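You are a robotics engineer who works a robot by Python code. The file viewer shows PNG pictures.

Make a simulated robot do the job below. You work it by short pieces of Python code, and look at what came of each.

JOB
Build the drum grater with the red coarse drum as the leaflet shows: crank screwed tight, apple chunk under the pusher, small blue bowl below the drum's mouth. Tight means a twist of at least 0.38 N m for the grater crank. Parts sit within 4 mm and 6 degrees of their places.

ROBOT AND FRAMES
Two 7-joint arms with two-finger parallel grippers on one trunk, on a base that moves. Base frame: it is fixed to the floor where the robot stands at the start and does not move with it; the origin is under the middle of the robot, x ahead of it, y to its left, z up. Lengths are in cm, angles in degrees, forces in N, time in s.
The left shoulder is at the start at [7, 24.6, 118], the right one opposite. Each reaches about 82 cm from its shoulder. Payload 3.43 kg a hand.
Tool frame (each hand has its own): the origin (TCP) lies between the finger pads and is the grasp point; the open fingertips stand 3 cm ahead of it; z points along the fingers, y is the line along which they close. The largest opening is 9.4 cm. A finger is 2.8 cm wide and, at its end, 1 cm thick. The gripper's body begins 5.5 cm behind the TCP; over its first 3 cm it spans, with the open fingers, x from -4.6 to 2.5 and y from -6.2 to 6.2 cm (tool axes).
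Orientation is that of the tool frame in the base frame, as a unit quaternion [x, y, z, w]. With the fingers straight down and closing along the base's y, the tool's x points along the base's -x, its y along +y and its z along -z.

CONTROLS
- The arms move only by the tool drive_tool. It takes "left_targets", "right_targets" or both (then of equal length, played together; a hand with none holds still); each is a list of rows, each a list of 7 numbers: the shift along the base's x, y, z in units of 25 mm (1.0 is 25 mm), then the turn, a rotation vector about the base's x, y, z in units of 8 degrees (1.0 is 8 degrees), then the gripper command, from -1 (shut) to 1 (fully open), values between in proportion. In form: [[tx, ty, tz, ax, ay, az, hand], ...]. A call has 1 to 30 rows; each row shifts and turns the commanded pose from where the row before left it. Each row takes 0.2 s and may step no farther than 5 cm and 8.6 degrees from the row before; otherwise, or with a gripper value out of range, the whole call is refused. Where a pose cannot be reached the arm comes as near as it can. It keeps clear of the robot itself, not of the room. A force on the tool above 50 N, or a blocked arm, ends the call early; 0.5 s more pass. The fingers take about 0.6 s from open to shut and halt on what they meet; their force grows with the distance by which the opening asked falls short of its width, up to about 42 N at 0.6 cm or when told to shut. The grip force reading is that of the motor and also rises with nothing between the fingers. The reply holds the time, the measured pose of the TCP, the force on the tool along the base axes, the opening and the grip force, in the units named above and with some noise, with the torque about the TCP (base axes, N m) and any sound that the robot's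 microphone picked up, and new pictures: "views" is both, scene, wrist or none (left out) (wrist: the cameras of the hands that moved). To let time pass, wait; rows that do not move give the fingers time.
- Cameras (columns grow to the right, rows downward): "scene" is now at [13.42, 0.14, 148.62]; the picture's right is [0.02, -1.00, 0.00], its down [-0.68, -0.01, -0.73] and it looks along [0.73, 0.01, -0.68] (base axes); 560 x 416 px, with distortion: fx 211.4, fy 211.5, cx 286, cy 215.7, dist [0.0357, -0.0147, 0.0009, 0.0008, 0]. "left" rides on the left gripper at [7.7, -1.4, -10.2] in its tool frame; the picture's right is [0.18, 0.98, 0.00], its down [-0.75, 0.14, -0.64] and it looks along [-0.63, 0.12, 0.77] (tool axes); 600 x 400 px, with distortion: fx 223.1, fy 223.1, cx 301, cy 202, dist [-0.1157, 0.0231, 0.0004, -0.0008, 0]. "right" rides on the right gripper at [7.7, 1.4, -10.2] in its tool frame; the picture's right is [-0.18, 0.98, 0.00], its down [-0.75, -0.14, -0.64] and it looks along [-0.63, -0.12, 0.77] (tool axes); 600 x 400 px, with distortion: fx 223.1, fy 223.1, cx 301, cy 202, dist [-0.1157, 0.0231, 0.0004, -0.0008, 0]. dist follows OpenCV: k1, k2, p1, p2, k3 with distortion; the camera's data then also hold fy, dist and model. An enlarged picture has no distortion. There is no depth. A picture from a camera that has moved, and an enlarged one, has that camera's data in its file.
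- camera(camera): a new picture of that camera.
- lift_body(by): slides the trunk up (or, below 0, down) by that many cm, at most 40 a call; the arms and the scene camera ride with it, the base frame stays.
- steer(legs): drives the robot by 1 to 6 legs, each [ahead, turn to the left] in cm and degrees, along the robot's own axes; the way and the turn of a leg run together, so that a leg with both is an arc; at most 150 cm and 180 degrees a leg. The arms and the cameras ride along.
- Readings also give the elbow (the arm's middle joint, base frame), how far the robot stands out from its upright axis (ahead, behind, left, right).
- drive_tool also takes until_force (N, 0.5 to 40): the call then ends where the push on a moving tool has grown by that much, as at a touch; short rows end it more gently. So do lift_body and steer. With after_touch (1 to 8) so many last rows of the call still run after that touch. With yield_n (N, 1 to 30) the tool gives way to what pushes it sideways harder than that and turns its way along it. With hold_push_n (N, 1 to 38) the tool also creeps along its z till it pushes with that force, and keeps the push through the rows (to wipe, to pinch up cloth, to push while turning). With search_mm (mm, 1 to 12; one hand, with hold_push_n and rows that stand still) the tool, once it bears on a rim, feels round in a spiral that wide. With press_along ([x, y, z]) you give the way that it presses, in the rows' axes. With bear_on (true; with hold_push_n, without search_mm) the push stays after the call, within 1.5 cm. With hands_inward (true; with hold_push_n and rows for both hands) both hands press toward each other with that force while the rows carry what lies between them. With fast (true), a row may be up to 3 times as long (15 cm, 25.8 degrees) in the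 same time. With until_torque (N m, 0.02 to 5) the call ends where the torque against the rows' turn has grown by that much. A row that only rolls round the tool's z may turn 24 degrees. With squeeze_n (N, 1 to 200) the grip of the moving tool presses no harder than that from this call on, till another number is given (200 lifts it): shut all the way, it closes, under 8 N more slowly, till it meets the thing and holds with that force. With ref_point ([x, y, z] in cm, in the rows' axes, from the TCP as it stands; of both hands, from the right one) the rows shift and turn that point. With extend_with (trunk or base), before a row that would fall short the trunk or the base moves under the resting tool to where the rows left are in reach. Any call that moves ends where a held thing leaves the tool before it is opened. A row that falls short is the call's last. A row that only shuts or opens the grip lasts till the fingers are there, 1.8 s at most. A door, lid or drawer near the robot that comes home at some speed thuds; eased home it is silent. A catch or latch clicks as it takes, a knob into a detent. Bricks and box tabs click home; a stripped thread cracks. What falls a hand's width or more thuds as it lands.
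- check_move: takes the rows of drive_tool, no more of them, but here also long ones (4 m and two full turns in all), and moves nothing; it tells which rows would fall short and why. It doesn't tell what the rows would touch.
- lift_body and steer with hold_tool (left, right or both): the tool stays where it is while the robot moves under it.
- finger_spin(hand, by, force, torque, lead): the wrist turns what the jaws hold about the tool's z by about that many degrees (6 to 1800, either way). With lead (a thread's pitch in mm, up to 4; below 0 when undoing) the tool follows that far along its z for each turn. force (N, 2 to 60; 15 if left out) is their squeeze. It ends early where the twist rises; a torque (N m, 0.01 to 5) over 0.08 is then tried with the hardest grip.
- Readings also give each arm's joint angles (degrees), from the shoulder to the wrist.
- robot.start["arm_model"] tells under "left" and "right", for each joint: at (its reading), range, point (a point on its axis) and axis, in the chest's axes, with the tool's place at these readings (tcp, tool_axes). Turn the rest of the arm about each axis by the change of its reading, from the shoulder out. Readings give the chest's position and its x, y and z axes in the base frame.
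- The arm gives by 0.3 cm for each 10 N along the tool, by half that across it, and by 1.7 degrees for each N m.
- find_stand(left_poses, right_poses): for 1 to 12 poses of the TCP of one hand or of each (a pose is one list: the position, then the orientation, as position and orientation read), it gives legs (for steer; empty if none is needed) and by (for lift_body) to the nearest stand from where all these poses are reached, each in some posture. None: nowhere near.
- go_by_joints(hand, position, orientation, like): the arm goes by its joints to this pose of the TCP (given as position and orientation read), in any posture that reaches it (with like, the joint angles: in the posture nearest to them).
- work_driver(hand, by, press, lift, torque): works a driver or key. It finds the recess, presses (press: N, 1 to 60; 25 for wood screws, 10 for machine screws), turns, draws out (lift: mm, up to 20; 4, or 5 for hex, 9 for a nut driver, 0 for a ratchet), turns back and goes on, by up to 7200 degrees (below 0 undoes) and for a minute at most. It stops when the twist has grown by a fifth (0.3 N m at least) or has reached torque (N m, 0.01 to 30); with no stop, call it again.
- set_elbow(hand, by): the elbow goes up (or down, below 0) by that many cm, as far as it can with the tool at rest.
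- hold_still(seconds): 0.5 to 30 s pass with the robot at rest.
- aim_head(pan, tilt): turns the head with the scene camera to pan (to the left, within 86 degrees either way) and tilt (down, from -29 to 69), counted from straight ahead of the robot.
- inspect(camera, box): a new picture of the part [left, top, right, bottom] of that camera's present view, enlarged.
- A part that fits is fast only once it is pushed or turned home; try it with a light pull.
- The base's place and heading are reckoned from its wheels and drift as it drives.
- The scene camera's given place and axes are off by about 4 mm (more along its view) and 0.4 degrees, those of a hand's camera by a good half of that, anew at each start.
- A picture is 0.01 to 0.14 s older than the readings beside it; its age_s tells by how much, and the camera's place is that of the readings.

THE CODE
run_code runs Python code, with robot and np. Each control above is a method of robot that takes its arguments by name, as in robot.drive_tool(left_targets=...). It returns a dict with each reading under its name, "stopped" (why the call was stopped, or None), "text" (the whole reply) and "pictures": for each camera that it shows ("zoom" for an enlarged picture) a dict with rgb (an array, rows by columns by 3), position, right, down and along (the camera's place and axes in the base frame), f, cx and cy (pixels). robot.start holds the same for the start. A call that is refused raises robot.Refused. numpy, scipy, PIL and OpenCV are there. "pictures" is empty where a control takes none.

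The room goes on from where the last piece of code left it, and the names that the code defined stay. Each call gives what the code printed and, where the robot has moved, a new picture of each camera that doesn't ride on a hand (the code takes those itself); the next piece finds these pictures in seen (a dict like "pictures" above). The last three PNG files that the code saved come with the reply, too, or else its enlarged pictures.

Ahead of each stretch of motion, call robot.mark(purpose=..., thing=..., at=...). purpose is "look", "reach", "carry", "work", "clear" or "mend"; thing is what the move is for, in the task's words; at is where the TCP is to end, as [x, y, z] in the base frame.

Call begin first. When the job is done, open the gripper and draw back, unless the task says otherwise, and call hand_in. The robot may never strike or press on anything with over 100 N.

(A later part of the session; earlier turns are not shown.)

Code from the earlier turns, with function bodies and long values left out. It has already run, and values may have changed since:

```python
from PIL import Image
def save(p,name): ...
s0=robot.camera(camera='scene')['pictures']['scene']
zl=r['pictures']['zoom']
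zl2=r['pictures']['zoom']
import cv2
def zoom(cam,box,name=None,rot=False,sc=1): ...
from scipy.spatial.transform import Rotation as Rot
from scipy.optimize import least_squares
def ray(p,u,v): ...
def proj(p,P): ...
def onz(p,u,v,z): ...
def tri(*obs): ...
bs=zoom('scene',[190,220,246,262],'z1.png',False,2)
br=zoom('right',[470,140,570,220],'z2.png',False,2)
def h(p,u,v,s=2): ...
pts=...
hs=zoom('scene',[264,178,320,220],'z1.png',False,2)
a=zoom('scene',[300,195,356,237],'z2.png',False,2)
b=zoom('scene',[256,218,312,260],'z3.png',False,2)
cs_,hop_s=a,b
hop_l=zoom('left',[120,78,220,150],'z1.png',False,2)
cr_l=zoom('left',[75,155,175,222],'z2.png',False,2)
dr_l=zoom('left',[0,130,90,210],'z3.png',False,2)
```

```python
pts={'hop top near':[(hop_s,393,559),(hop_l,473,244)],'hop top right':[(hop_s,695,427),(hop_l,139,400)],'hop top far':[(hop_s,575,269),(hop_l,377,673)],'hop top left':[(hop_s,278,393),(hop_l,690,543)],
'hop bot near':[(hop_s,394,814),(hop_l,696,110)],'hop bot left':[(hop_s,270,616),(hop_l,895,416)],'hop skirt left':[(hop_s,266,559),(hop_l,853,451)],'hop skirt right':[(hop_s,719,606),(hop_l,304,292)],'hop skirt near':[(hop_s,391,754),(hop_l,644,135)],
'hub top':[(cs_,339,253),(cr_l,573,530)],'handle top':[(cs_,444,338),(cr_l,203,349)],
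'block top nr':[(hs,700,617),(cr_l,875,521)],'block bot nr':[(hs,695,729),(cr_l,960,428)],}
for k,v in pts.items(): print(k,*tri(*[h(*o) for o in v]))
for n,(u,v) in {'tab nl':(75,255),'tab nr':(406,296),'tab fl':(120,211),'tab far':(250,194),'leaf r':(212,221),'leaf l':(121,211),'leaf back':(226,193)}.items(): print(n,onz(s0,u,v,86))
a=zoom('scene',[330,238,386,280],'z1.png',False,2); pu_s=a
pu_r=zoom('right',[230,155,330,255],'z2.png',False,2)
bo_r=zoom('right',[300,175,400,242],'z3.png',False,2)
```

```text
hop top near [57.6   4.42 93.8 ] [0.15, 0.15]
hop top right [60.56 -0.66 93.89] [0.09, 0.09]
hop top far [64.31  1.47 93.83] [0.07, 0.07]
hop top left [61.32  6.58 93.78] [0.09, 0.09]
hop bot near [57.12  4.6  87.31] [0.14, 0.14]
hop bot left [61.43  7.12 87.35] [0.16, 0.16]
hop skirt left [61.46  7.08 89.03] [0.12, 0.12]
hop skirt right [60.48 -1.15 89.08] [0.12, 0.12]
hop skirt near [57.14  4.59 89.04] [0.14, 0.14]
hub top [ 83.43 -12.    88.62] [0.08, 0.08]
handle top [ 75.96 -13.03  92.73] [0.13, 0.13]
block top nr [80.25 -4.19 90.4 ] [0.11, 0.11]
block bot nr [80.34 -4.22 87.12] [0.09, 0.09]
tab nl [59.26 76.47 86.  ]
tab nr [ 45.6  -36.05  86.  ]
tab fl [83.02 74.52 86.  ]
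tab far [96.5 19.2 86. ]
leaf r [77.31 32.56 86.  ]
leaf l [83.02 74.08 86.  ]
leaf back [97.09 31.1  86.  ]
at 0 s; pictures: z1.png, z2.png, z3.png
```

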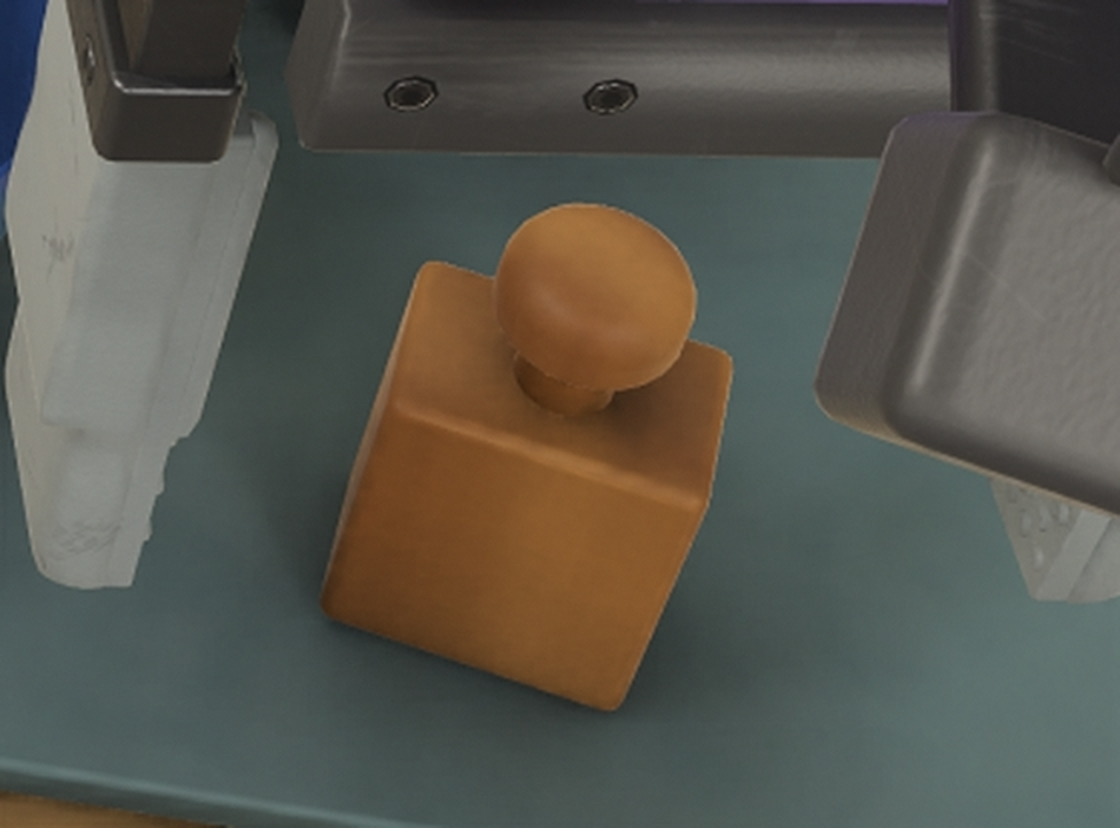

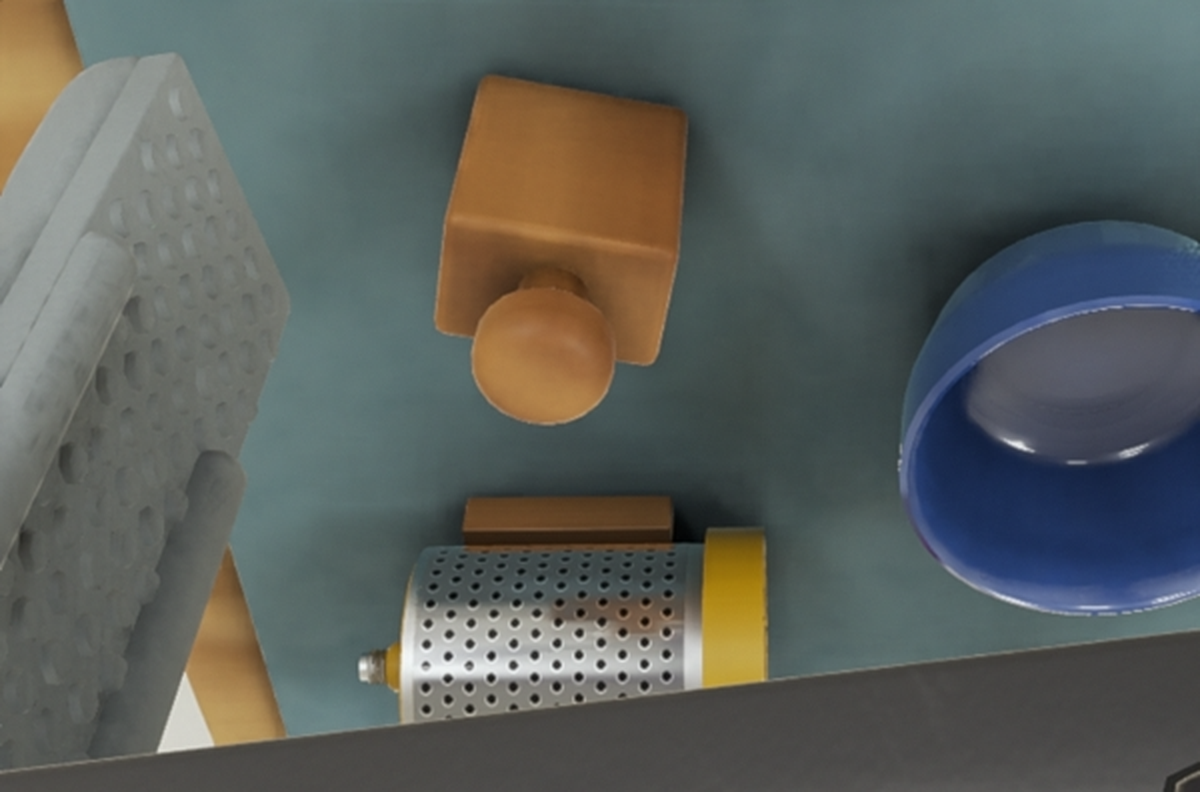

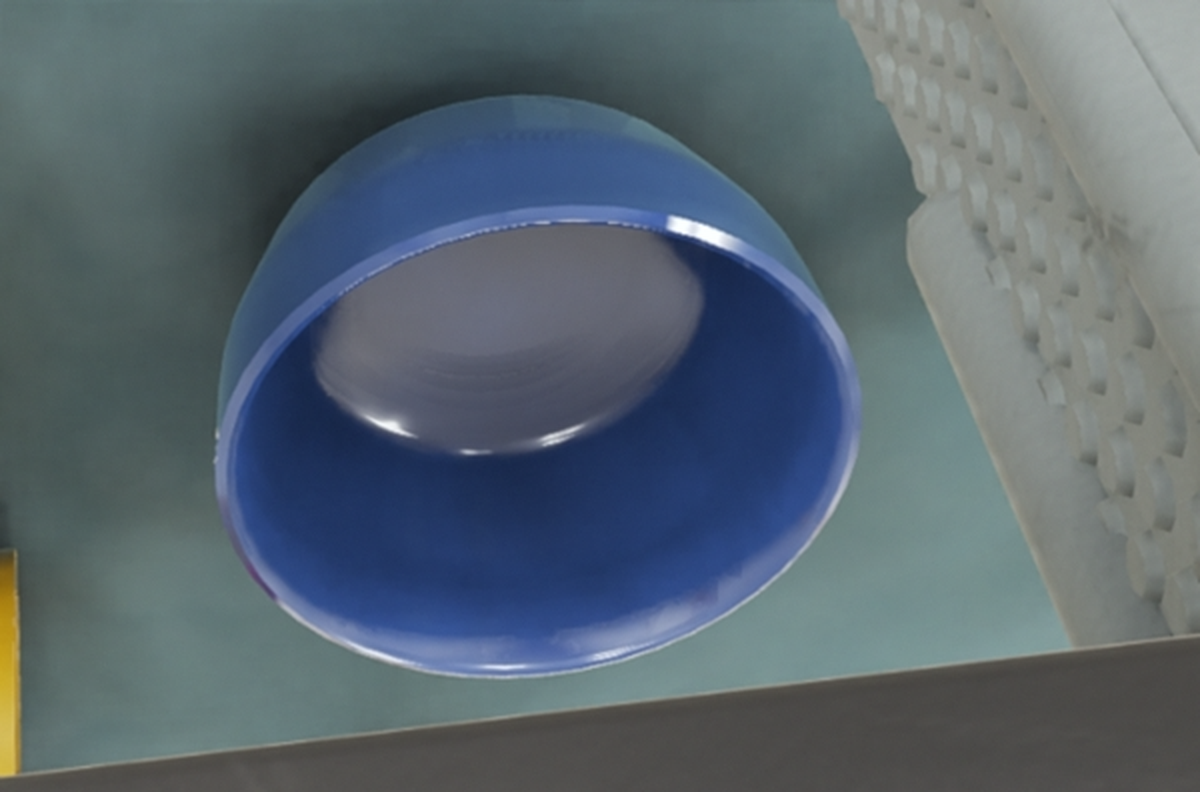

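```python
rb_s=zoom('scene',[240,370,330,416],'z1.png',False,1)
rb_r=zoom('right',[270,0,370,66],'z2.png',False,1)
tb_s=zoom('scene',[60,170,420,380],'z3.png',False,2)
print(robot.find_stand(left_poses=[[82,-1,102,0,1,0,0],[65,28,106,0,1,0,0],[80,-20,92,-.707,.707,0,0]]))
```

```text
{'stopped': None, 'text': 'legs: [[0.0, -56.3], [27.04, 0.0], [0.0, 26.3]]\nby: 0.0', 'legs': [[0.0, -56.3], [27.04, 0.0], [0.0, 26.3]], 'by': 0.0, 'pictures': {}}
at 0 s; pictures: scene, z1.png, z2.png, z3.png
```

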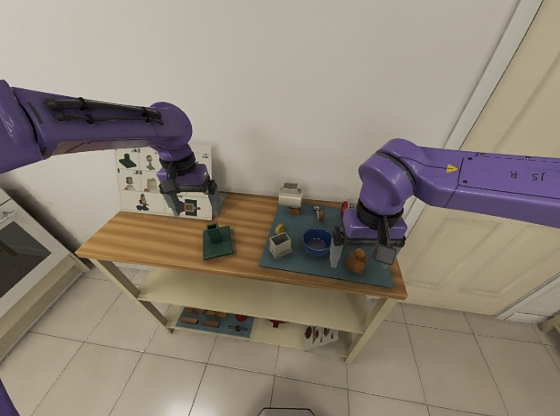

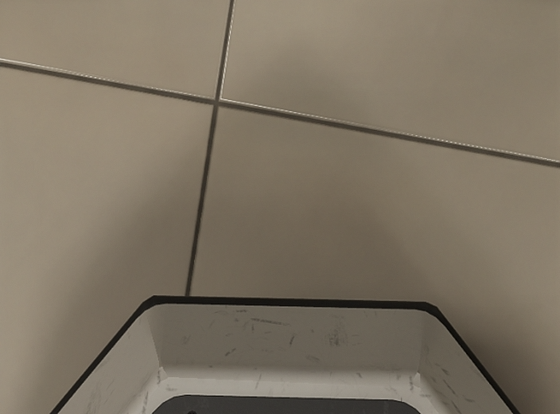

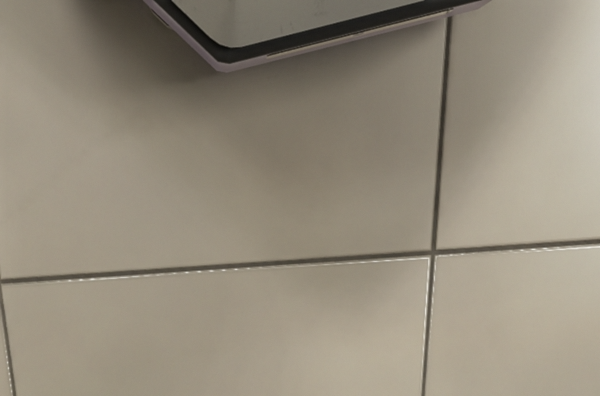

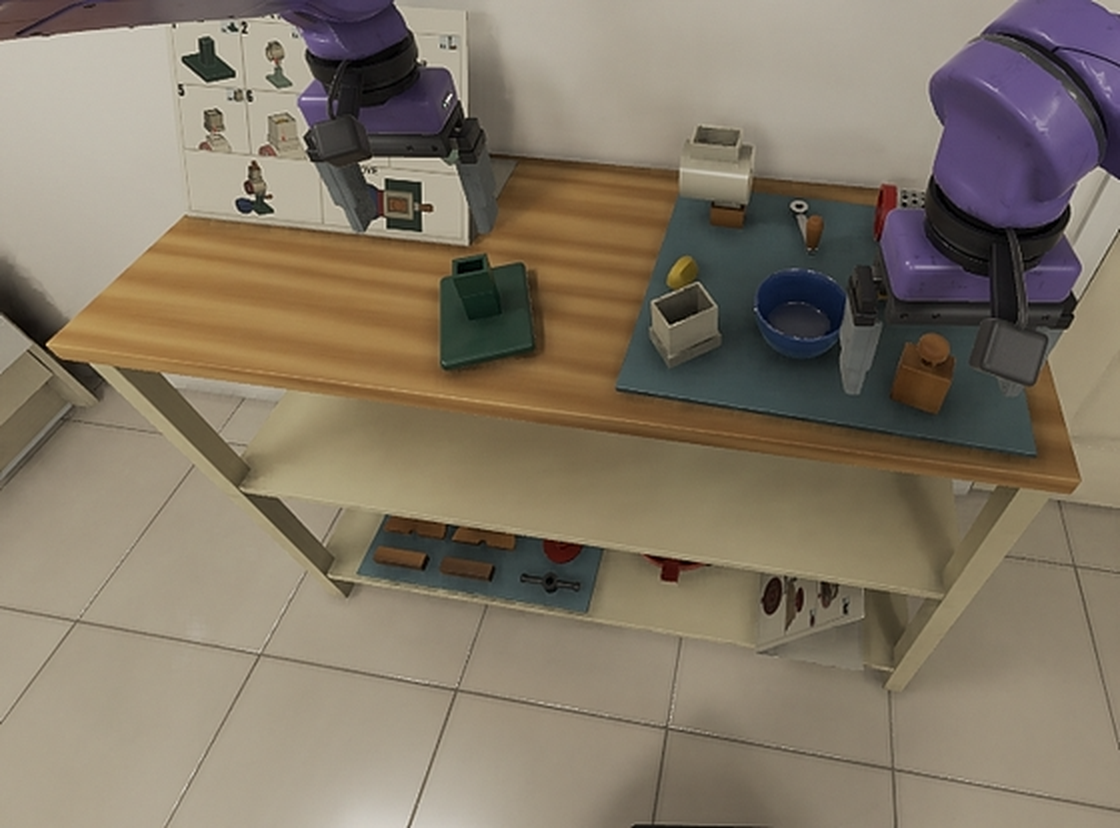

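```python
print('robot front r',tri((rb_s,431,302),(rb_r,222,62)))
print('robot front l',tri((rb_s,155,296),(rb_r,480,0)))
print('tile',tri((rb_s,218,101),(rb_r,433,252)))
for n,(u,v) in {'tab nl':(48,345),'tab nr':(1081,477),'tab far':(520,157),'tab far2':(870,187),'leaf r':(470,245),'leaf l':(188,216)}.items(): print(n,onz(*h(tb_s,u,v),86.4))
print('legs',onz(*h(tb_s,893,691),0),onz(*h(tb_s,346,597),0))
for z in (105,110,112,115): print('leaf top',onz(*h(tb_s,466,10),z))
# housing top rim, by rectangle size 5.9 x 4.3
for z in (100,101,102,103):
    P=[onz(*h(hs,u,v),z) for u,v in [(368,192),(665,222),(695,104),(409,76)]]
    print(z,np.mean(P,0),np.linalg.norm(P[0]-P[1]),np.linalg.norm(P[1]-P[2]),np.degrees(np.arctan2(*(P[0]-P[1])[[1,0]])),np.degrees(np.arctan2(*(P[2]-P[1])[[1,0]])))
print([onz(*h(hs,u,v),90.4) for u,v in [(491,595),(700,617)]])
print([onz(*h(hs,u,v),90.4) for u,v in [(518,582),(681,600)]])
for n,(u,v) in {'nl':(258,770),'nr':(858,640),'fr':(790,105),'fl':(257,208)}.items(): print(n,onz(*h(bs,u,v),87.7))
```

```text
robot front r (array([ 25.91, -10.19,  19.59]), [0.15, 0.15])
robot front l (array([26.15,  9.8 , 12.63]), [0.8, 0.8])
tile (array([40.54,  6.64,  3.57]), [0.06, 0.06])
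tab nl [59.99 76.78 86.4 ]
tab nr [ 45.79 -36.44  86.4 ]
tab far [97.23 30.04 86.4 ]
tab far2 [ 90.71 -23.28  86.4 ]
leaf r [77.42 32.45 86.4 ]
leaf l [82.6  73.71 86.4 ]
legs [ 47.5  -35.04   0.  ] [61.98 74.38  0.  ]
leaf top [108.77  37.22 105.  ]
leaf top [ 97.84  32.97 110.  ]
leaf top [ 93.47  31.27 112.  ]
leaf top [ 86.91  28.72 115.  ]
100 [ 83.84  -0.54 100.  ] 5.994637876087322 4.206346570835273 81.14324890372342 -9.710814392154012
101 [ 82.39  -0.53 101.  ] 5.871342156710785 4.119831832644506 81.14324890372333 -9.710814392154004
102 [ 80.94  -0.51 102.  ] 5.748046437334245 4.033317094453738 81.14324890372335 -9.710814392154003
103 [ 79.49  -0.5  103.  ] 5.624750717957708 3.9468023562629844 81.14324890372325 -9.710814392153946
[array([81.06,  0.23, 90.4 ]), array([80.42, -4.22, 90.4 ])]
[array([81.5 , -0.35, 90.4 ]), array([80.96, -3.83, 90.4 ])]
nl [56.7  29.73 87.7 ]
nr [59.7  19.75 87.7 ]
fr [73.21 23.85 87.7 ]
fl [70.16 33.87 87.7 ]
at 0 s; pictures: none, as the robot has not moved
```

```python
AM=robot.start['arm_model']
def fk(hand,q,full=False):
    m=AM[hand]; R=np.eye(3); t=np.zeros(3); pts=[]
    for i in range(7):
        a=np.array(m['axis'][i]); a=a/np.linalg.norm(a); p=np.array(m['point'][i])
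        pts.append(R@p+t)
        Ri=cv2.Rodrigues(a*np.radians(q[i]-m['at'][i]))[0]
        t=R@(p-Ri@p)+t; R=R@Ri
    P=R@np.array(m['tcp'])+t; Rt=R@np.array(m['tool_axes']).T
    return (P,Rt,pts) if full else (P,Rt)
def ik(hand,P,R,stand,q0=None,w=0.002):
    x,y,hd,z=stand; Rc=Rot.from_euler('z',hd,degrees=True).as_matrix()
    Pc=Rc.T@(np.array(P)-[x,y,z]); Rl=Rc.T@R
    m=AM[hand]; rg=np.array(m['range']); q0=np.clip(np.array(m['at'] if q0 is None else q0,float),rg[:,0]+.1,rg[:,1]-.1)
    def f(q):
        p,r=fk(hand,q); return np.r_[p-Pc,20*cv2.Rodrigues(r@Rl.T)[0].ravel(),w*(q-q0)]
    s=least_squares(f,q0,bounds=(rg[:,0],rg[:,1]),max_nfev=60)
    return s.x,np.linalg.norm(s.fun[:6])
def Rdown(yaw,tilt=0):
    # yaw: turn about base z from the default pose; tilt>0 leans tool z toward tool +x
    return (Rot.from_euler('z',yaw,degrees=True)*Rot.from_quat([0,1,0,0])*Rot.from_euler('y',tilt,degrees=True)).as_matrix()
def circ_fit(obs,x0,vertical=False):
    # obs: list of (pic,u,v,axial offset index, radius index)
    pass
# red ring outer front edge
o1=[(dr_l,*p) for p in [(535,600),(560,508),(625,440),(760,391),(850,415),(902,515),(870,630),(780,712),(670,738),(570,690)]]
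o2=[(cs_,*p) for p in [(860,112),(832,180),(812,300),(806,400),(817,472),(840,420),(862,300),(872,180)]]
def planeres(o,C,n,r):
    O,d=ray(*o); t=((C-O)@n)/(d@n); X=O+d*t; 
    e=(X-C)/np.linalg.norm(X-C); Y=C+e*r; tg=np.cross(n,e); m=np.cross(d,tg); m/=np.linalg.norm(m)
    return (Y-O)@m
def circres(o,C,n,r):
    n=n/np.linalg.norm(n); a=np.cross(n,[.3,.2,.9]); a/=np.linalg.norm(a); b=np.cross(n,a)
    th=np.linspace(0,2*np.pi,721)[:,None]; X=C+r*(np.cos(th)*a+np.sin(th)*b)
    O,d=ray(*o); D=np.cross(X-O,d); i=np.argmin((D**2).sum(1)); tg=np.cross(n,X[i]-C); m=np.cross(d,tg); m/=np.linalg.norm(m)
    return (X[i]-O)@m
def f(x):
    n=np.array([np.cos(x[3]),np.sin(x[3]),0]); return [circres(h(*o),x[:3],n,x[4]) for o in o1+o2]
s=least_squares(f,[80,-21,91,np.radians(83),3.3]); print(s.x,np.degrees(s.x[3]),s.fun)
```

```text
[ 78.99 -21.64  91.38   1.41   3.84] 80.94869333177166 [ 0.01 -0.05 -0.01 -0.01 -0.03  0.02 -0.01 -0.    0.04  0.09 -0.09 -0.02 -0.01  0.05  0.11 -0.01 -0.03 -0.05]
at 0 s; pictures: none, as the robot has not moved
```

```python
o1=[(zl,*p) for p in [(121,380),(150,318),(230,289),(310,310),(347,380),(320,452),(235,487),(150,452)]]
o2=[(pu_r,*p) for p in [(764,529),(767,600),(768,670)]]
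s=least_squares(f,[70,-21,91,np.radians(83),3.8]); print('yellow',s.x,np.degrees(s.x[3]),s.fun)
for n,(u,v) in {'tip':(359,667),'stud base':(385,667),'boss base':(400,667),'ring back':(703,667),'ring front':(768,667),'studA':(365,652),'studB':(365,682),'bossA':(393,643),'bossB':(393,690)}.items(): print(n,onz(*h(pu_r,u,v),91.4))
ob=[(bo_r,*p) for p in [(216,470),(260,347),(400,243),(580,205),(760,250),(861,400),(800,555),(660,648),(500,679),(330,640)]]+[(zl,*p) for p in [(194,140),(270,73),(420,118),(560,250),(589,350),(510,411),(370,370),(230,240)]]
s=least_squares(lambda x:[circres(h(*o),x[:3],np.array([0,0,1.]),x[3]) for o in ob],[62,-10,93,5]); print('bowl',s.x,s.fun)
pts={'knob':[(pu_s,596,297),(pu_r,543,356)],'bot nl':[(pu_s,321,614),(pu_r,689,110)],'bot nr':[(pu_s,621,716),(pu_r,481,72)],'top fl':[(pu_s,421,258),(pu_r,657,368)],'top fr':[(pu_s,735,352),(pu_r,433,332)]}
for k,v in pts.items(): print(k,*tri(*[h(*o) for o in v]))
ef=np.array([.956,.293,0]); er=np.array([.293,-.956,0]); ez=np.array([0,0,1.])
def Rside(roll):
    # tool z toward -er, camera on top at roll 0
    return np.stack([ez,np.cross(-er,ez),-er],1)@Rot.from_euler('z',roll,degrees=True).as_matrix()
poses=[('left','house',[82.4,-.5,102],Rdown(81)),('left','sock',[64.5,28.7,108],Rdown(107)),
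('left','drum0',[79,-21.5,92],Rdown(81,0)),('left','drum30',[79,-21.5,92],Rdown(81,30)),('left','drum45',[79,-21.2,92],Rdown(81,45)),('left','pre45',[60,44,101],Rdown(107,45)),('left','ins45',[63,34,101],Rdown(107,45)),
('right','crank',[83.4,-12,90.4],Rdown(8)),('right','mount',[66.9,21,100],Rside(0)),('right','push',[55,-22.5,98],Rdown(-20)),('right','push2',[64.5,28.7,122],Rdown(17)),('left','push',[55,-22.5,98],Rdown(-20))]
for st in [(18,0,0,118),(18,0,0,105),(18,0,-10,105),(18,-2,-15,108),(17,-3,-20,108)]:
    print(st)
    for hd,n,P,R in poses:
        q,e=ik(hd,P,R,st); 
        Rc=Rot.from_euler('z',st[2],degrees=True).as_matrix(); sh=Rc@[7,24.6*(1 if hd=='left' else -1),0]+[st[0],st[1],st[3]]
        print('  ',hd,n,round(e,2),round(np.linalg.norm(np.array(P)-19*R[:,2]-sh),1),q.round(0))
```

```text
yellow [ 69.27 -20.39  90.99   1.4    3.88] 80.46871358657309 [-0.01 -0.04  0.07 -0.06  0.03  0.01 -0.02  0.02  0.02 -0.01 -0.01]
tip [ 67.21 -31.71  91.4 ]
stud base [ 67.35 -30.99  91.4 ]
boss base [ 67.43 -30.57  91.4 ]
ring back [ 69.02 -22.15  91.4 ]
ring front [ 69.36 -20.34  91.4 ]
studA [ 66.63 -31.33  91.4 ]
studB [ 67.87 -31.76  91.4 ]
bossA [ 66.42 -30.44  91.4 ]
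bossB [ 68.35 -31.08  91.4 ]
bowl [ 62.24 -10.28  92.53   5.35] [ 0.01  0.03  0.08  0.1   0.12  0.09  0.01 -0.05 -0.08 -0.06  0.03 -0.1  -0.23 -0.15  0.03  0.1  -0.04  0.04]
knob [ 56.9  -23.43  91.91] [0.1, 0.1]
bot nl [ 54.11 -19.39  86.59] [0.15, 0.15]
bot nr [ 51.7  -23.83  87.38] [0.2, 0.2]
top fl [ 58.76 -21.15  90.6 ] [0.05, 0.05]
top fr [ 58.94 -27.41  87.64] [0.16, 0.16]
(18, 0, 0, 118)
   left house 0.06 62.7 [ 101.  -22.   12.   14.   25. -104.  138.]
   left sock 0.0 40.7 [161. -12. -14. 110.  37. -64. 103.]
   left drum0 7.08 71.3 [ 82. -23.  90.  30. -73. -85. 159.]
   left drum30 3.56 67.2 [ 80. -23.  89.  19. -50. -71. 136.]
   left drum45 2.59 66.1 [ 78. -23.  83.  13. -27. -68. 121.]
   left pre45 0.0 44.9 [159.  39. -34. 100.  46. -76.  69.]
   left ins45 0.0 40.8 [157.  33. -22. 110.  47. -62.  68.]
   right crank 1.72 60.4 [  97.   12.   57.   53.   90.   79. -172.]
   right mount 0.0 57.7 [  71.    2.   87.   57.  160.   60. -123.]
   right push 0.0 30.1 [ 137.   61.   39.  134.   76.   83. -122.]
   right push2 7.72 70.2 [ 121.  -23.   90.   44.   85.  104. -159.]
   left push 0.03 55.9 [  96.  -23.   82.   65.  -49. -100.   98.]
(18, 0, 0, 105)
   left house 1.47 64.7 [ 112.  -22.    9.   11.   40. -119.  145.]
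   left sock 0.0 45.4 [170. -12. -16.  98.  41. -90. 116.]
   left drum0 6.95 71.3 [ 96. -23.  90.  30. -57. -96. 163.]
   left drum30 3.05 66.6 [ 93. -23.  89.  19. -38. -83. 145.]
   left drum45 1.64 64.9 [ 91. -23.  83.  14. -18. -79. 132.]
   left pre45 0.0 45.8 [170.  27. -37.  97.  55. -95.  85.]
   left ins45 0.0 41.8 [170.  19. -27. 108.  58. -82.  85.]
   right crank 2.82 59.9 [ 110.   15.   59.   61.   90.   89. -172.]
   right mount 0.0 55.1 [  84.    7.   90.   68.  164.   53. -108.]
   right push 0.0 32.4 [ 153.   60.   46.  129.   88.  102. -136.]
   right push2 10.78 75.5 [ 134.  -23.   90.   35.   92.  110. -167.]
   left push 0.16 57.1 [ 113.  -23.   89.   60.  -30. -111.  100.]
(18, 0, -10, 105)
   left house 0.01 60.4 [ 129.  -12.    6.   42.   35. -104.  136.]
   left sock 0.0 42.0 [170. -20. -35. 107.  50. -92. 105.]
   left drum0 3.26 67.1 [  97.  -23.   87.   16.  -50. -107.  164.]
   left drum30 0.01 62.3 [106. -20.  21.  24.  37. -83. 135.]
   left drum45 0.0 60.5 [112. -12.  25.  42.  46. -68. 116.]
   left pre45 0.0 44.2 [ 170.   20.  -59.  101.   67. -104.   77.]
   left ins45 0.0 39.4 [170.  10. -48. 113.  71. -93.  76.]
   right crank 4.76 64.4 [ 107.    1.   62.   51.   90.   86. -172.]
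   right mount 0.0 59.3 [  84.  -12.   90.   49.  158.   66. -111.]
   right push 0.0 36.5 [ 144.   44.   54.  120.   96.   94. -138.]
   right push2 13.94 78.4 [ 138.  -23.   90.   44.  105.   95. -161.]
   left push 0.0 53.7 [148. -23.  50.  73.  12. -83.  71.]
(18, -2, -15, 108)
   left house 0.0 56.7 [137.  -9.  -1.  61.  34. -89. 125.]
   left sock 0.0 39.4 [170. -16. -41. 113.  44. -83.  99.]
   left drum0 0.54 63.4 [  99.  -23.   29.   11.    8. -105.  157.]
   left drum30 0.0 58.9 [118. -12.  15.  51.  42. -66. 120.]
   left drum45 0.0 57.3 [117.  -3.  22.  59.  49. -59. 103.]
   left pre45 0.0 45.0 [ 170.   26.  -69.  100.   66. -104.   71.]
   left ins45 0.0 39.3 [170.  15. -58. 114.  68. -91.  70.]
   right crank 5.52 66.9 [ 102.  -10.   63.   43.   90.   83. -172.]
   right mount 1.31 62.6 [  80.  -23.   90.   39.  155.   67. -114.]
   right push 0.0 38.0 [ 138.   34.   56.  117.   99.   86. -134.]
   right push2 16.1 79.9 [ 138.  -23.   90.   52.  111.   83. -156.]
   left push 0.0 49.5 [156. -23.  40.  87.  20. -71.  60.]
(17, -3, -20, 108)
   left house 0.0 55.2 [140.  -5.  -7.  68.  33. -86. 122.]
   left sock 0.0 39.2 [170. -13. -48. 114.  41. -83.  97.]
   left drum0 0.01 61.3 [113. -19.   5.  35.  30. -91. 147.]
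   left drum30 0.0 56.9 [123.  -6.  12.  60.  43. -63. 115.]
   left drum45 0.0 55.5 [121.   4.  19.  67.  50. -56.  99.]
   left pre45 0.0 46.4 [ 170.   29.  -77.   96.   70. -109.   70.]
   left ins45 0.0 40.3 [170.  17. -66. 111.  69. -95.  69.]
   right crank 7.3 70.2 [ 101.  -18.   64.   36.   90.   80. -172.]
   right mount 4.65 65.8 [  79.  -23.   90.   46.  157.   58. -110.]
   right push 0.0 41.3 [ 132.   26.   62.  109.   98.   87. -137.]
   right push2 18.7 82.4 [ 140.  -23.   90.   56.  116.   74. -154.]
   left push 0.0 47.2 [159. -20.  35.  93.  22. -68.  57.]
at 0 s; pictures: none, as the robot has not moved
```

```python
for i in range(3):
    r=robot.camera(camera='left'); p=r['pictures']['left']; print(list(r.keys()),p['position'],p['along'].tolist())
T0={}
T0['mat_nl_s']=zoom('scene',[240,245,296,287]); T0['mat_nl_l']=zoom('left',[165,40,265,106]); T0['mat_nl_r']=zoom('right',[400,120,500,186])
T0['mat_nr_s']=zoom('scene',[365,262,421,304]); T0['mat_nr_r']=zoom('right',[170,120,270,186])
T0['pu_l']=zoom('left',[0,10,60,70]); T0['bowl_s']=zoom('scene',[290,222,346,264]); T0['bowl_l']=zoom('left',[25,68,125,152])
T0['leaf_s']=zoom('scene',[165,186,221,228]); T0['leaf_l']=zoom('left',[300,195,400,261]); T0['leaf_r']=zoom('right',[505,210,590,255])
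ls=zoom('scene',[295,315,365,367],'z1.png',False,2)
lr=zoom('right',[250,55,350,121],'z2.png',False,2)
Image.fromarray(T0['leaf_r']['rgb']).resize((1200,792),Image.LANCZOS).save('z3.png')
st=(21.2,-1.3,-7,118)
for hd,n,P,R in poses+[('left','push2',[64.5,28.7,123],Rdown(17)),('left','push2',[64.5,28.7,123],Rdown(107)),('left','push',[55,-22.5,98],Rdown(70))]:
    for q0 in ([None] if hd=='left' else [None,[120,0,10,50,10,-80,30]]):
        q,e=ik(hd,P,R,st,q0); print('  ',hd,n,round(e,2),q.round(0))
```

```text
['stopped', 'text', 'taken', 'pictures'] [ 46.76  22.46 124.44] [0.6313, 0.12, -0.7662]
['stopped', 'text', 'taken', 'pictures'] [ 46.76  22.46 124.44] [0.6313, 0.12, -0.7662]
['stopped', 'text', 'taken', 'pictures'] [ 46.76  22.46 124.44] [0.6313, 0.12, -0.7662]
   left house 0.0 [129. -19.   2.  64.  32. -76. 121.]
   left sock 0.0 [167. -13. -25. 123.  38. -61.  95.]
   left drum0 2.11 [ 83. -23.  89.  22. -65. -96. 163.]
   left drum30 0.0 [102. -23.  17.  38.  36. -61. 119.]
   left drum45 0.0 [101. -15.  24.  46.  46. -55. 100.]
   left pre45 0.0 [168.  37. -55. 105.  50. -81.  61.]
   left ins45 0.0 [168.  31. -43. 118.  51. -66.  60.]
   right crank 1.56 [  96.    2.   59.   51.   90.   80. -172.]
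   right crank 0.0 [104. -17.  14.  40.  10. -75.  31.]
   right mount 0.0 [  69.   -8.   88.   53.  156.   60. -121.]
   right mount 0.0 [ 87. -15.  55.  53.  59. -66.  73.]
   right push 0.0 [ 132.   49.   46.  134.   81.   78. -117.]
   right push 0.0 [163.  -4.  14. 134.   9. -34.  36.]
   right push2 10.33 [ 125.  -23.   90.   55.   96.   92. -151.]
   right push2 10.33 [125. -23.  90.  55. -29. -92.  83.]
   left push 0.0 [131. -23.  57.  83. -18. -66.  81.]
   left push2 0.0 [ 170.   66.   39.  108.   -7. -136.  108.]
   left push2 0.88 [170. -23. -37. 106.  55. -99. 104.]
   left push 0.01 [131. -23.  57.  83. -18. -66. 171.]
at 0 s; pictures: z1.png, z2.png, z3.png
```

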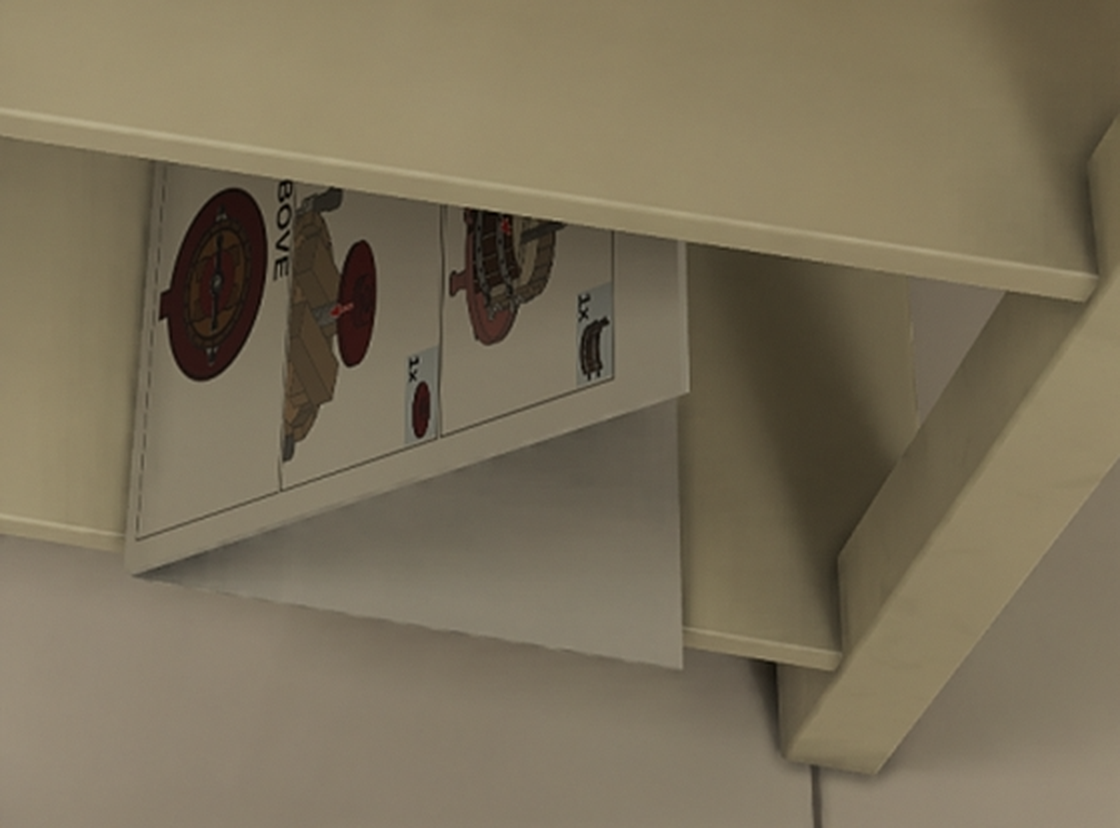

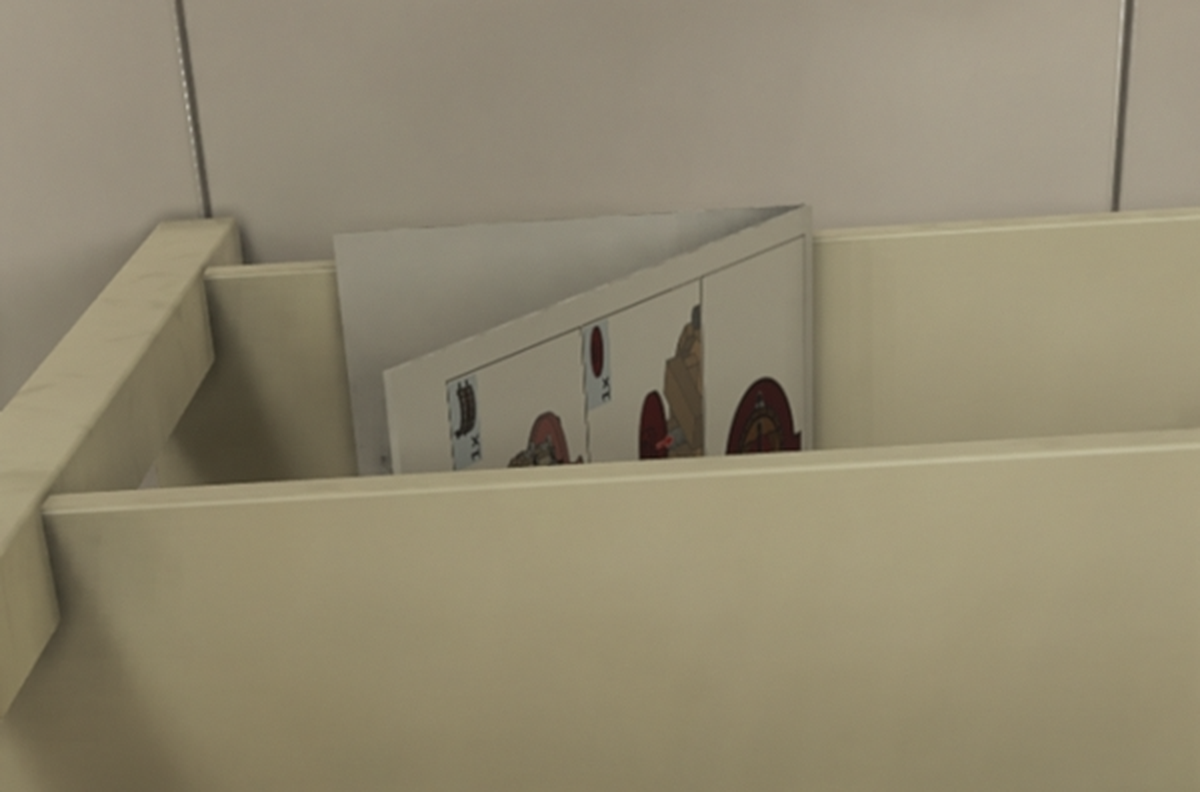

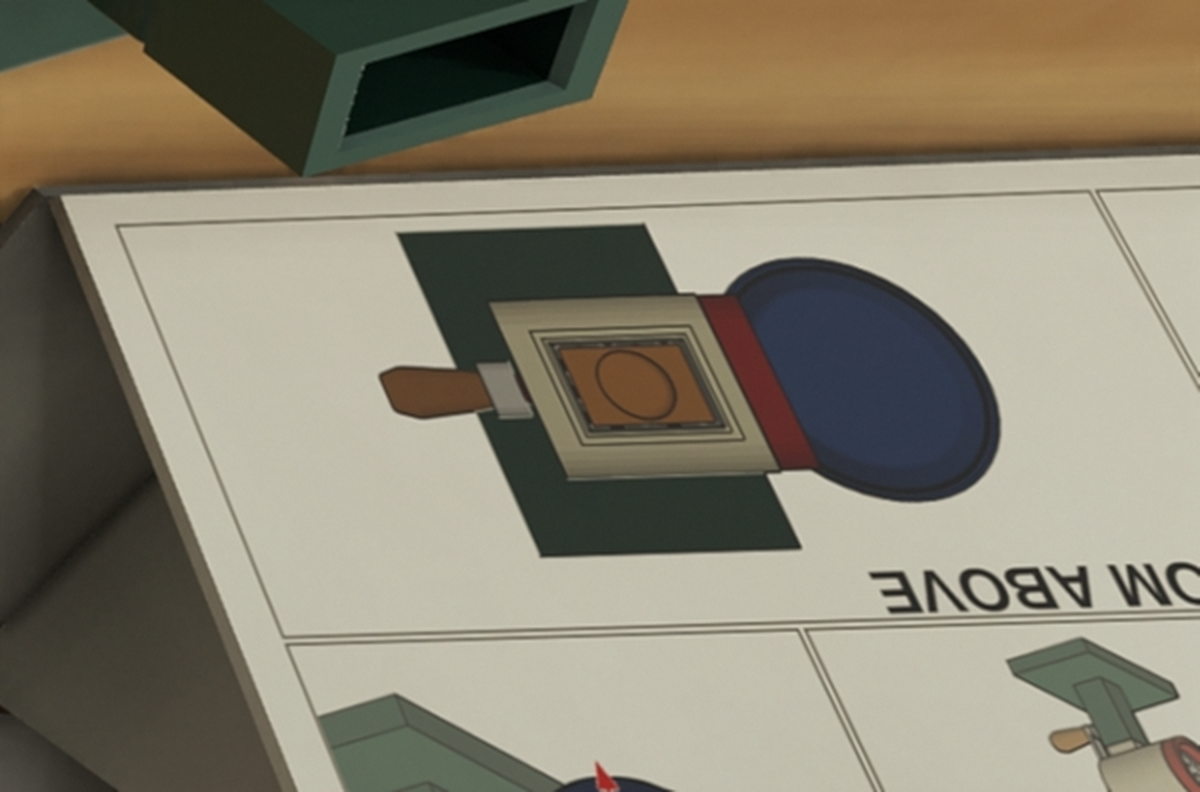

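```python
print(tri(h(ls,130,577),h(lr,808,204)),tri(h(ls,682,669),h(lr,334,235)),tri(h(ls,838,655),h(lr,206,277)))
for z in (10,15,20): print(z,onz(*h(ls,130,577),z),onz(*h(ls,125,538),z),onz(*h(lr,808,204),z),onz(*h(ls,838,655),z))
print(onz(*h(ls,786,758),0),onz(*h(lr,233,218),0))
# rectify the top view: plate 10.5 x 14 -> 40 px/cm
src=np.float32([[397,233],[645,224],[802,548],[541,557]])/2
def PX(a,b): return [700+a*40,400-b*40]
dst=np.float32([PX(5.25,-7),PX(-5.25,-7),PX(-5.25,7),PX(5.25,7)])
H=cv2.getPerspectiveTransform(src,dst); w=cv2.warpPerspective(T0['leaf_r']['rgb'],H,(1200,800),flags=cv2.INTER_CUBIC)
for a in range(-16,12): cv2.line(w,(700+a*40,395),(700+a*40,405 if a%5 else 415),(255,255,0),1)
Image.fromarray(w).save('z1.png')
```

```text
(array([49.27, -8.6 , 14.96]), [0.05, 0.05]) (array([ 46.86, -27.04,  15.06]), [0.07, 0.07]) (array([ 47.31, -32.35,  15.17]), [0.1, 0.1])
10 [50.65 -8.89 10.  ] [51.86 -8.76 10.  ] [50.02 -8.43 10.  ] [ 48.68 -33.52  10.  ]
15 [49.3  -8.56 15.  ] [50.48 -8.44 15.  ] [49.23 -8.64 15.  ] [ 47.4  -32.31  15.  ]
20 [47.96 -8.24 20.  ] [49.09 -8.12 20.  ] [48.44 -8.86 20.  ] [ 46.13 -31.1   20.  ]
[ 47.91 -33.41   0.  ] [ 47.39 -33.25   0.  ]
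at 0 s; pictures: z1.png
```

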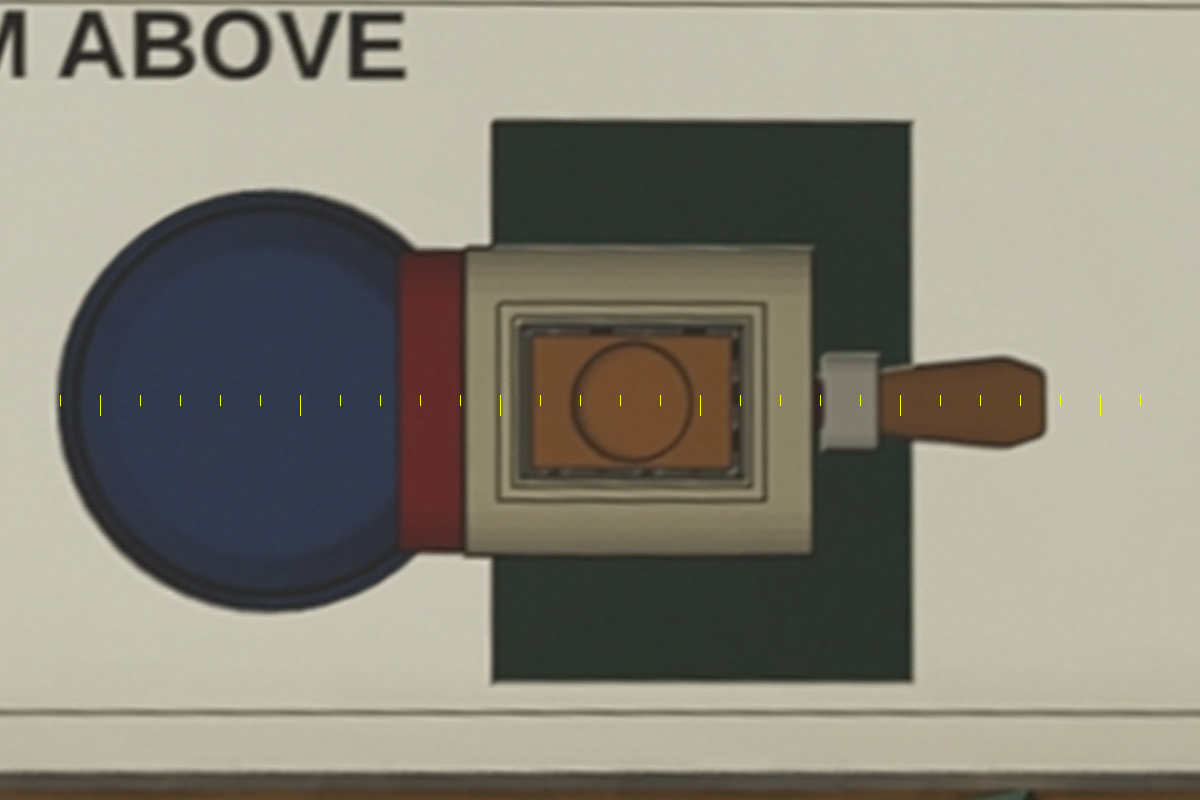

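```python
robot.mark(purpose='reach',thing='grater housing',at=[77,16,114])
r=robot.steer(legs=[[20,-7]]); print(r['text']); S=r
s1=r['pictures']['scene']
l1=robot.camera(camera='left')['pictures']['left']; save(l1,'l.png')
r1=robot.camera(camera='right')['pictures']['right']; save(r1,'r.png')
```

```text
time: 2.4
left_position: [76.65, 16.3, 113.97]
left_orientation: [0.058, 0.998, 0.0, 0.001]
left_contact_force: [0.5, 0.5, 0.3]
left_wrist_torque: [0.01, -0.02, 0.05]
left_opening: 9.42
left_grasp_force: 0.1
left_joint angles: [153.5, 8.1, 8.9, 86.1, 11.3, -81.5, 32.2]
left_elbow: [45.26, 24.25, 142.41]
right_position: [57.51, -20.49, 113.59]
right_orientation: [0.059, 0.998, 0.0, -0.001]
right_contact_force: [0.1, -0.3, -0.3]
right_wrist_torque: [-0.03, -0.02, -0.02]
right_opening: 9.4
right_grasp_force: 0.2
right_joint angles: [145.8, 43.3, 56.0, 118.8, 97.9, 97.4, -149.3]
right_elbow: [36.11, -45.9, 135.83]
trunk travel left (down, up): [-76.0, 8.0]
robot x, y, heading: [19.72, -1.35, -6.4]
stands out: [60.2, 27.2, 34.0, 50.2]
chest position: [19.89, -1.16, 118.13]
chest axes: [[0.9935, -0.1141, -0.0001], [0.1141, 0.9935, 0.0001], [0.0001, -0.0001, 1.0]]
head pan, tilt: [1.0, 42.8]
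at 2 s; pictures: scene, l.png, r.png
```

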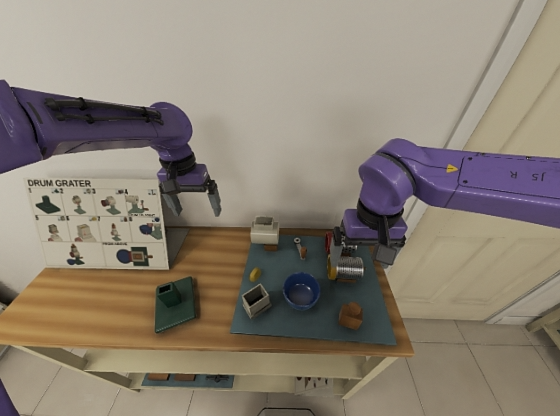

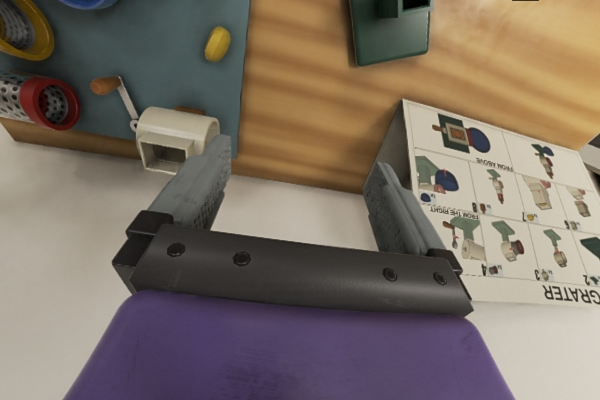

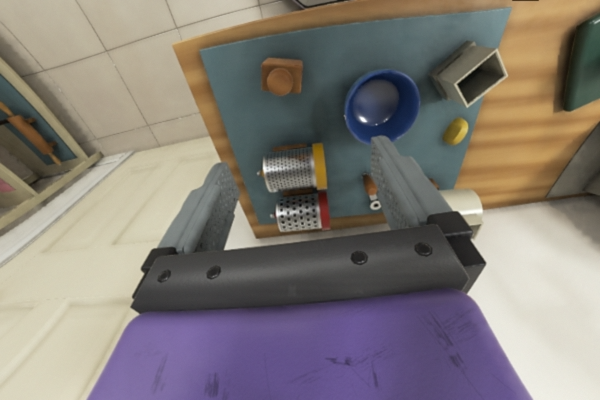

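```python
lf1=zoom('scene',[20,170,175,275],'z1.png',False,2)
hs1=zoom('scene',[238,208,294,250],'z2.png',False,2)
hl1=zoom('left',[125,100,230,180],'z3.png',False,2)
for p in (s1,l1,r1): print({k:np.array(v).tolist() for k,v in p.items() if k in('position','right','down','along')})
print(S['left_position'],S['left_orientation'],np.array(S['left_orientation']).tolist())
```

```text
{'position': [33.11, -2.56, 148.62], 'right': [-0.0973, -0.9953, -0.0001], 'down': [-0.6757, 0.0661, -0.7342], 'along': [0.7307, -0.0713, -0.679]}
{'position': [68.84, 15.94, 124.21], 'right': [-0.0701, 0.9975, 0.0003], 'down': [0.7649, 0.0535, 0.6418], 'along': [0.6403, 0.0452, -0.7668]}
{'position': [50.1, -18.1, 123.87], 'right': [0.2942, 0.9558, -0.0008], 'down': [0.7326, -0.225, 0.6425], 'along': [0.6139, -0.1896, -0.7663]}
[76.65, 16.3, 113.97] [0.058, 0.998, 0.0, 0.001] [0.058, 0.998, 0.0, 0.001]
at 2 s; pictures: z1.png, z2.png, z3.png
```

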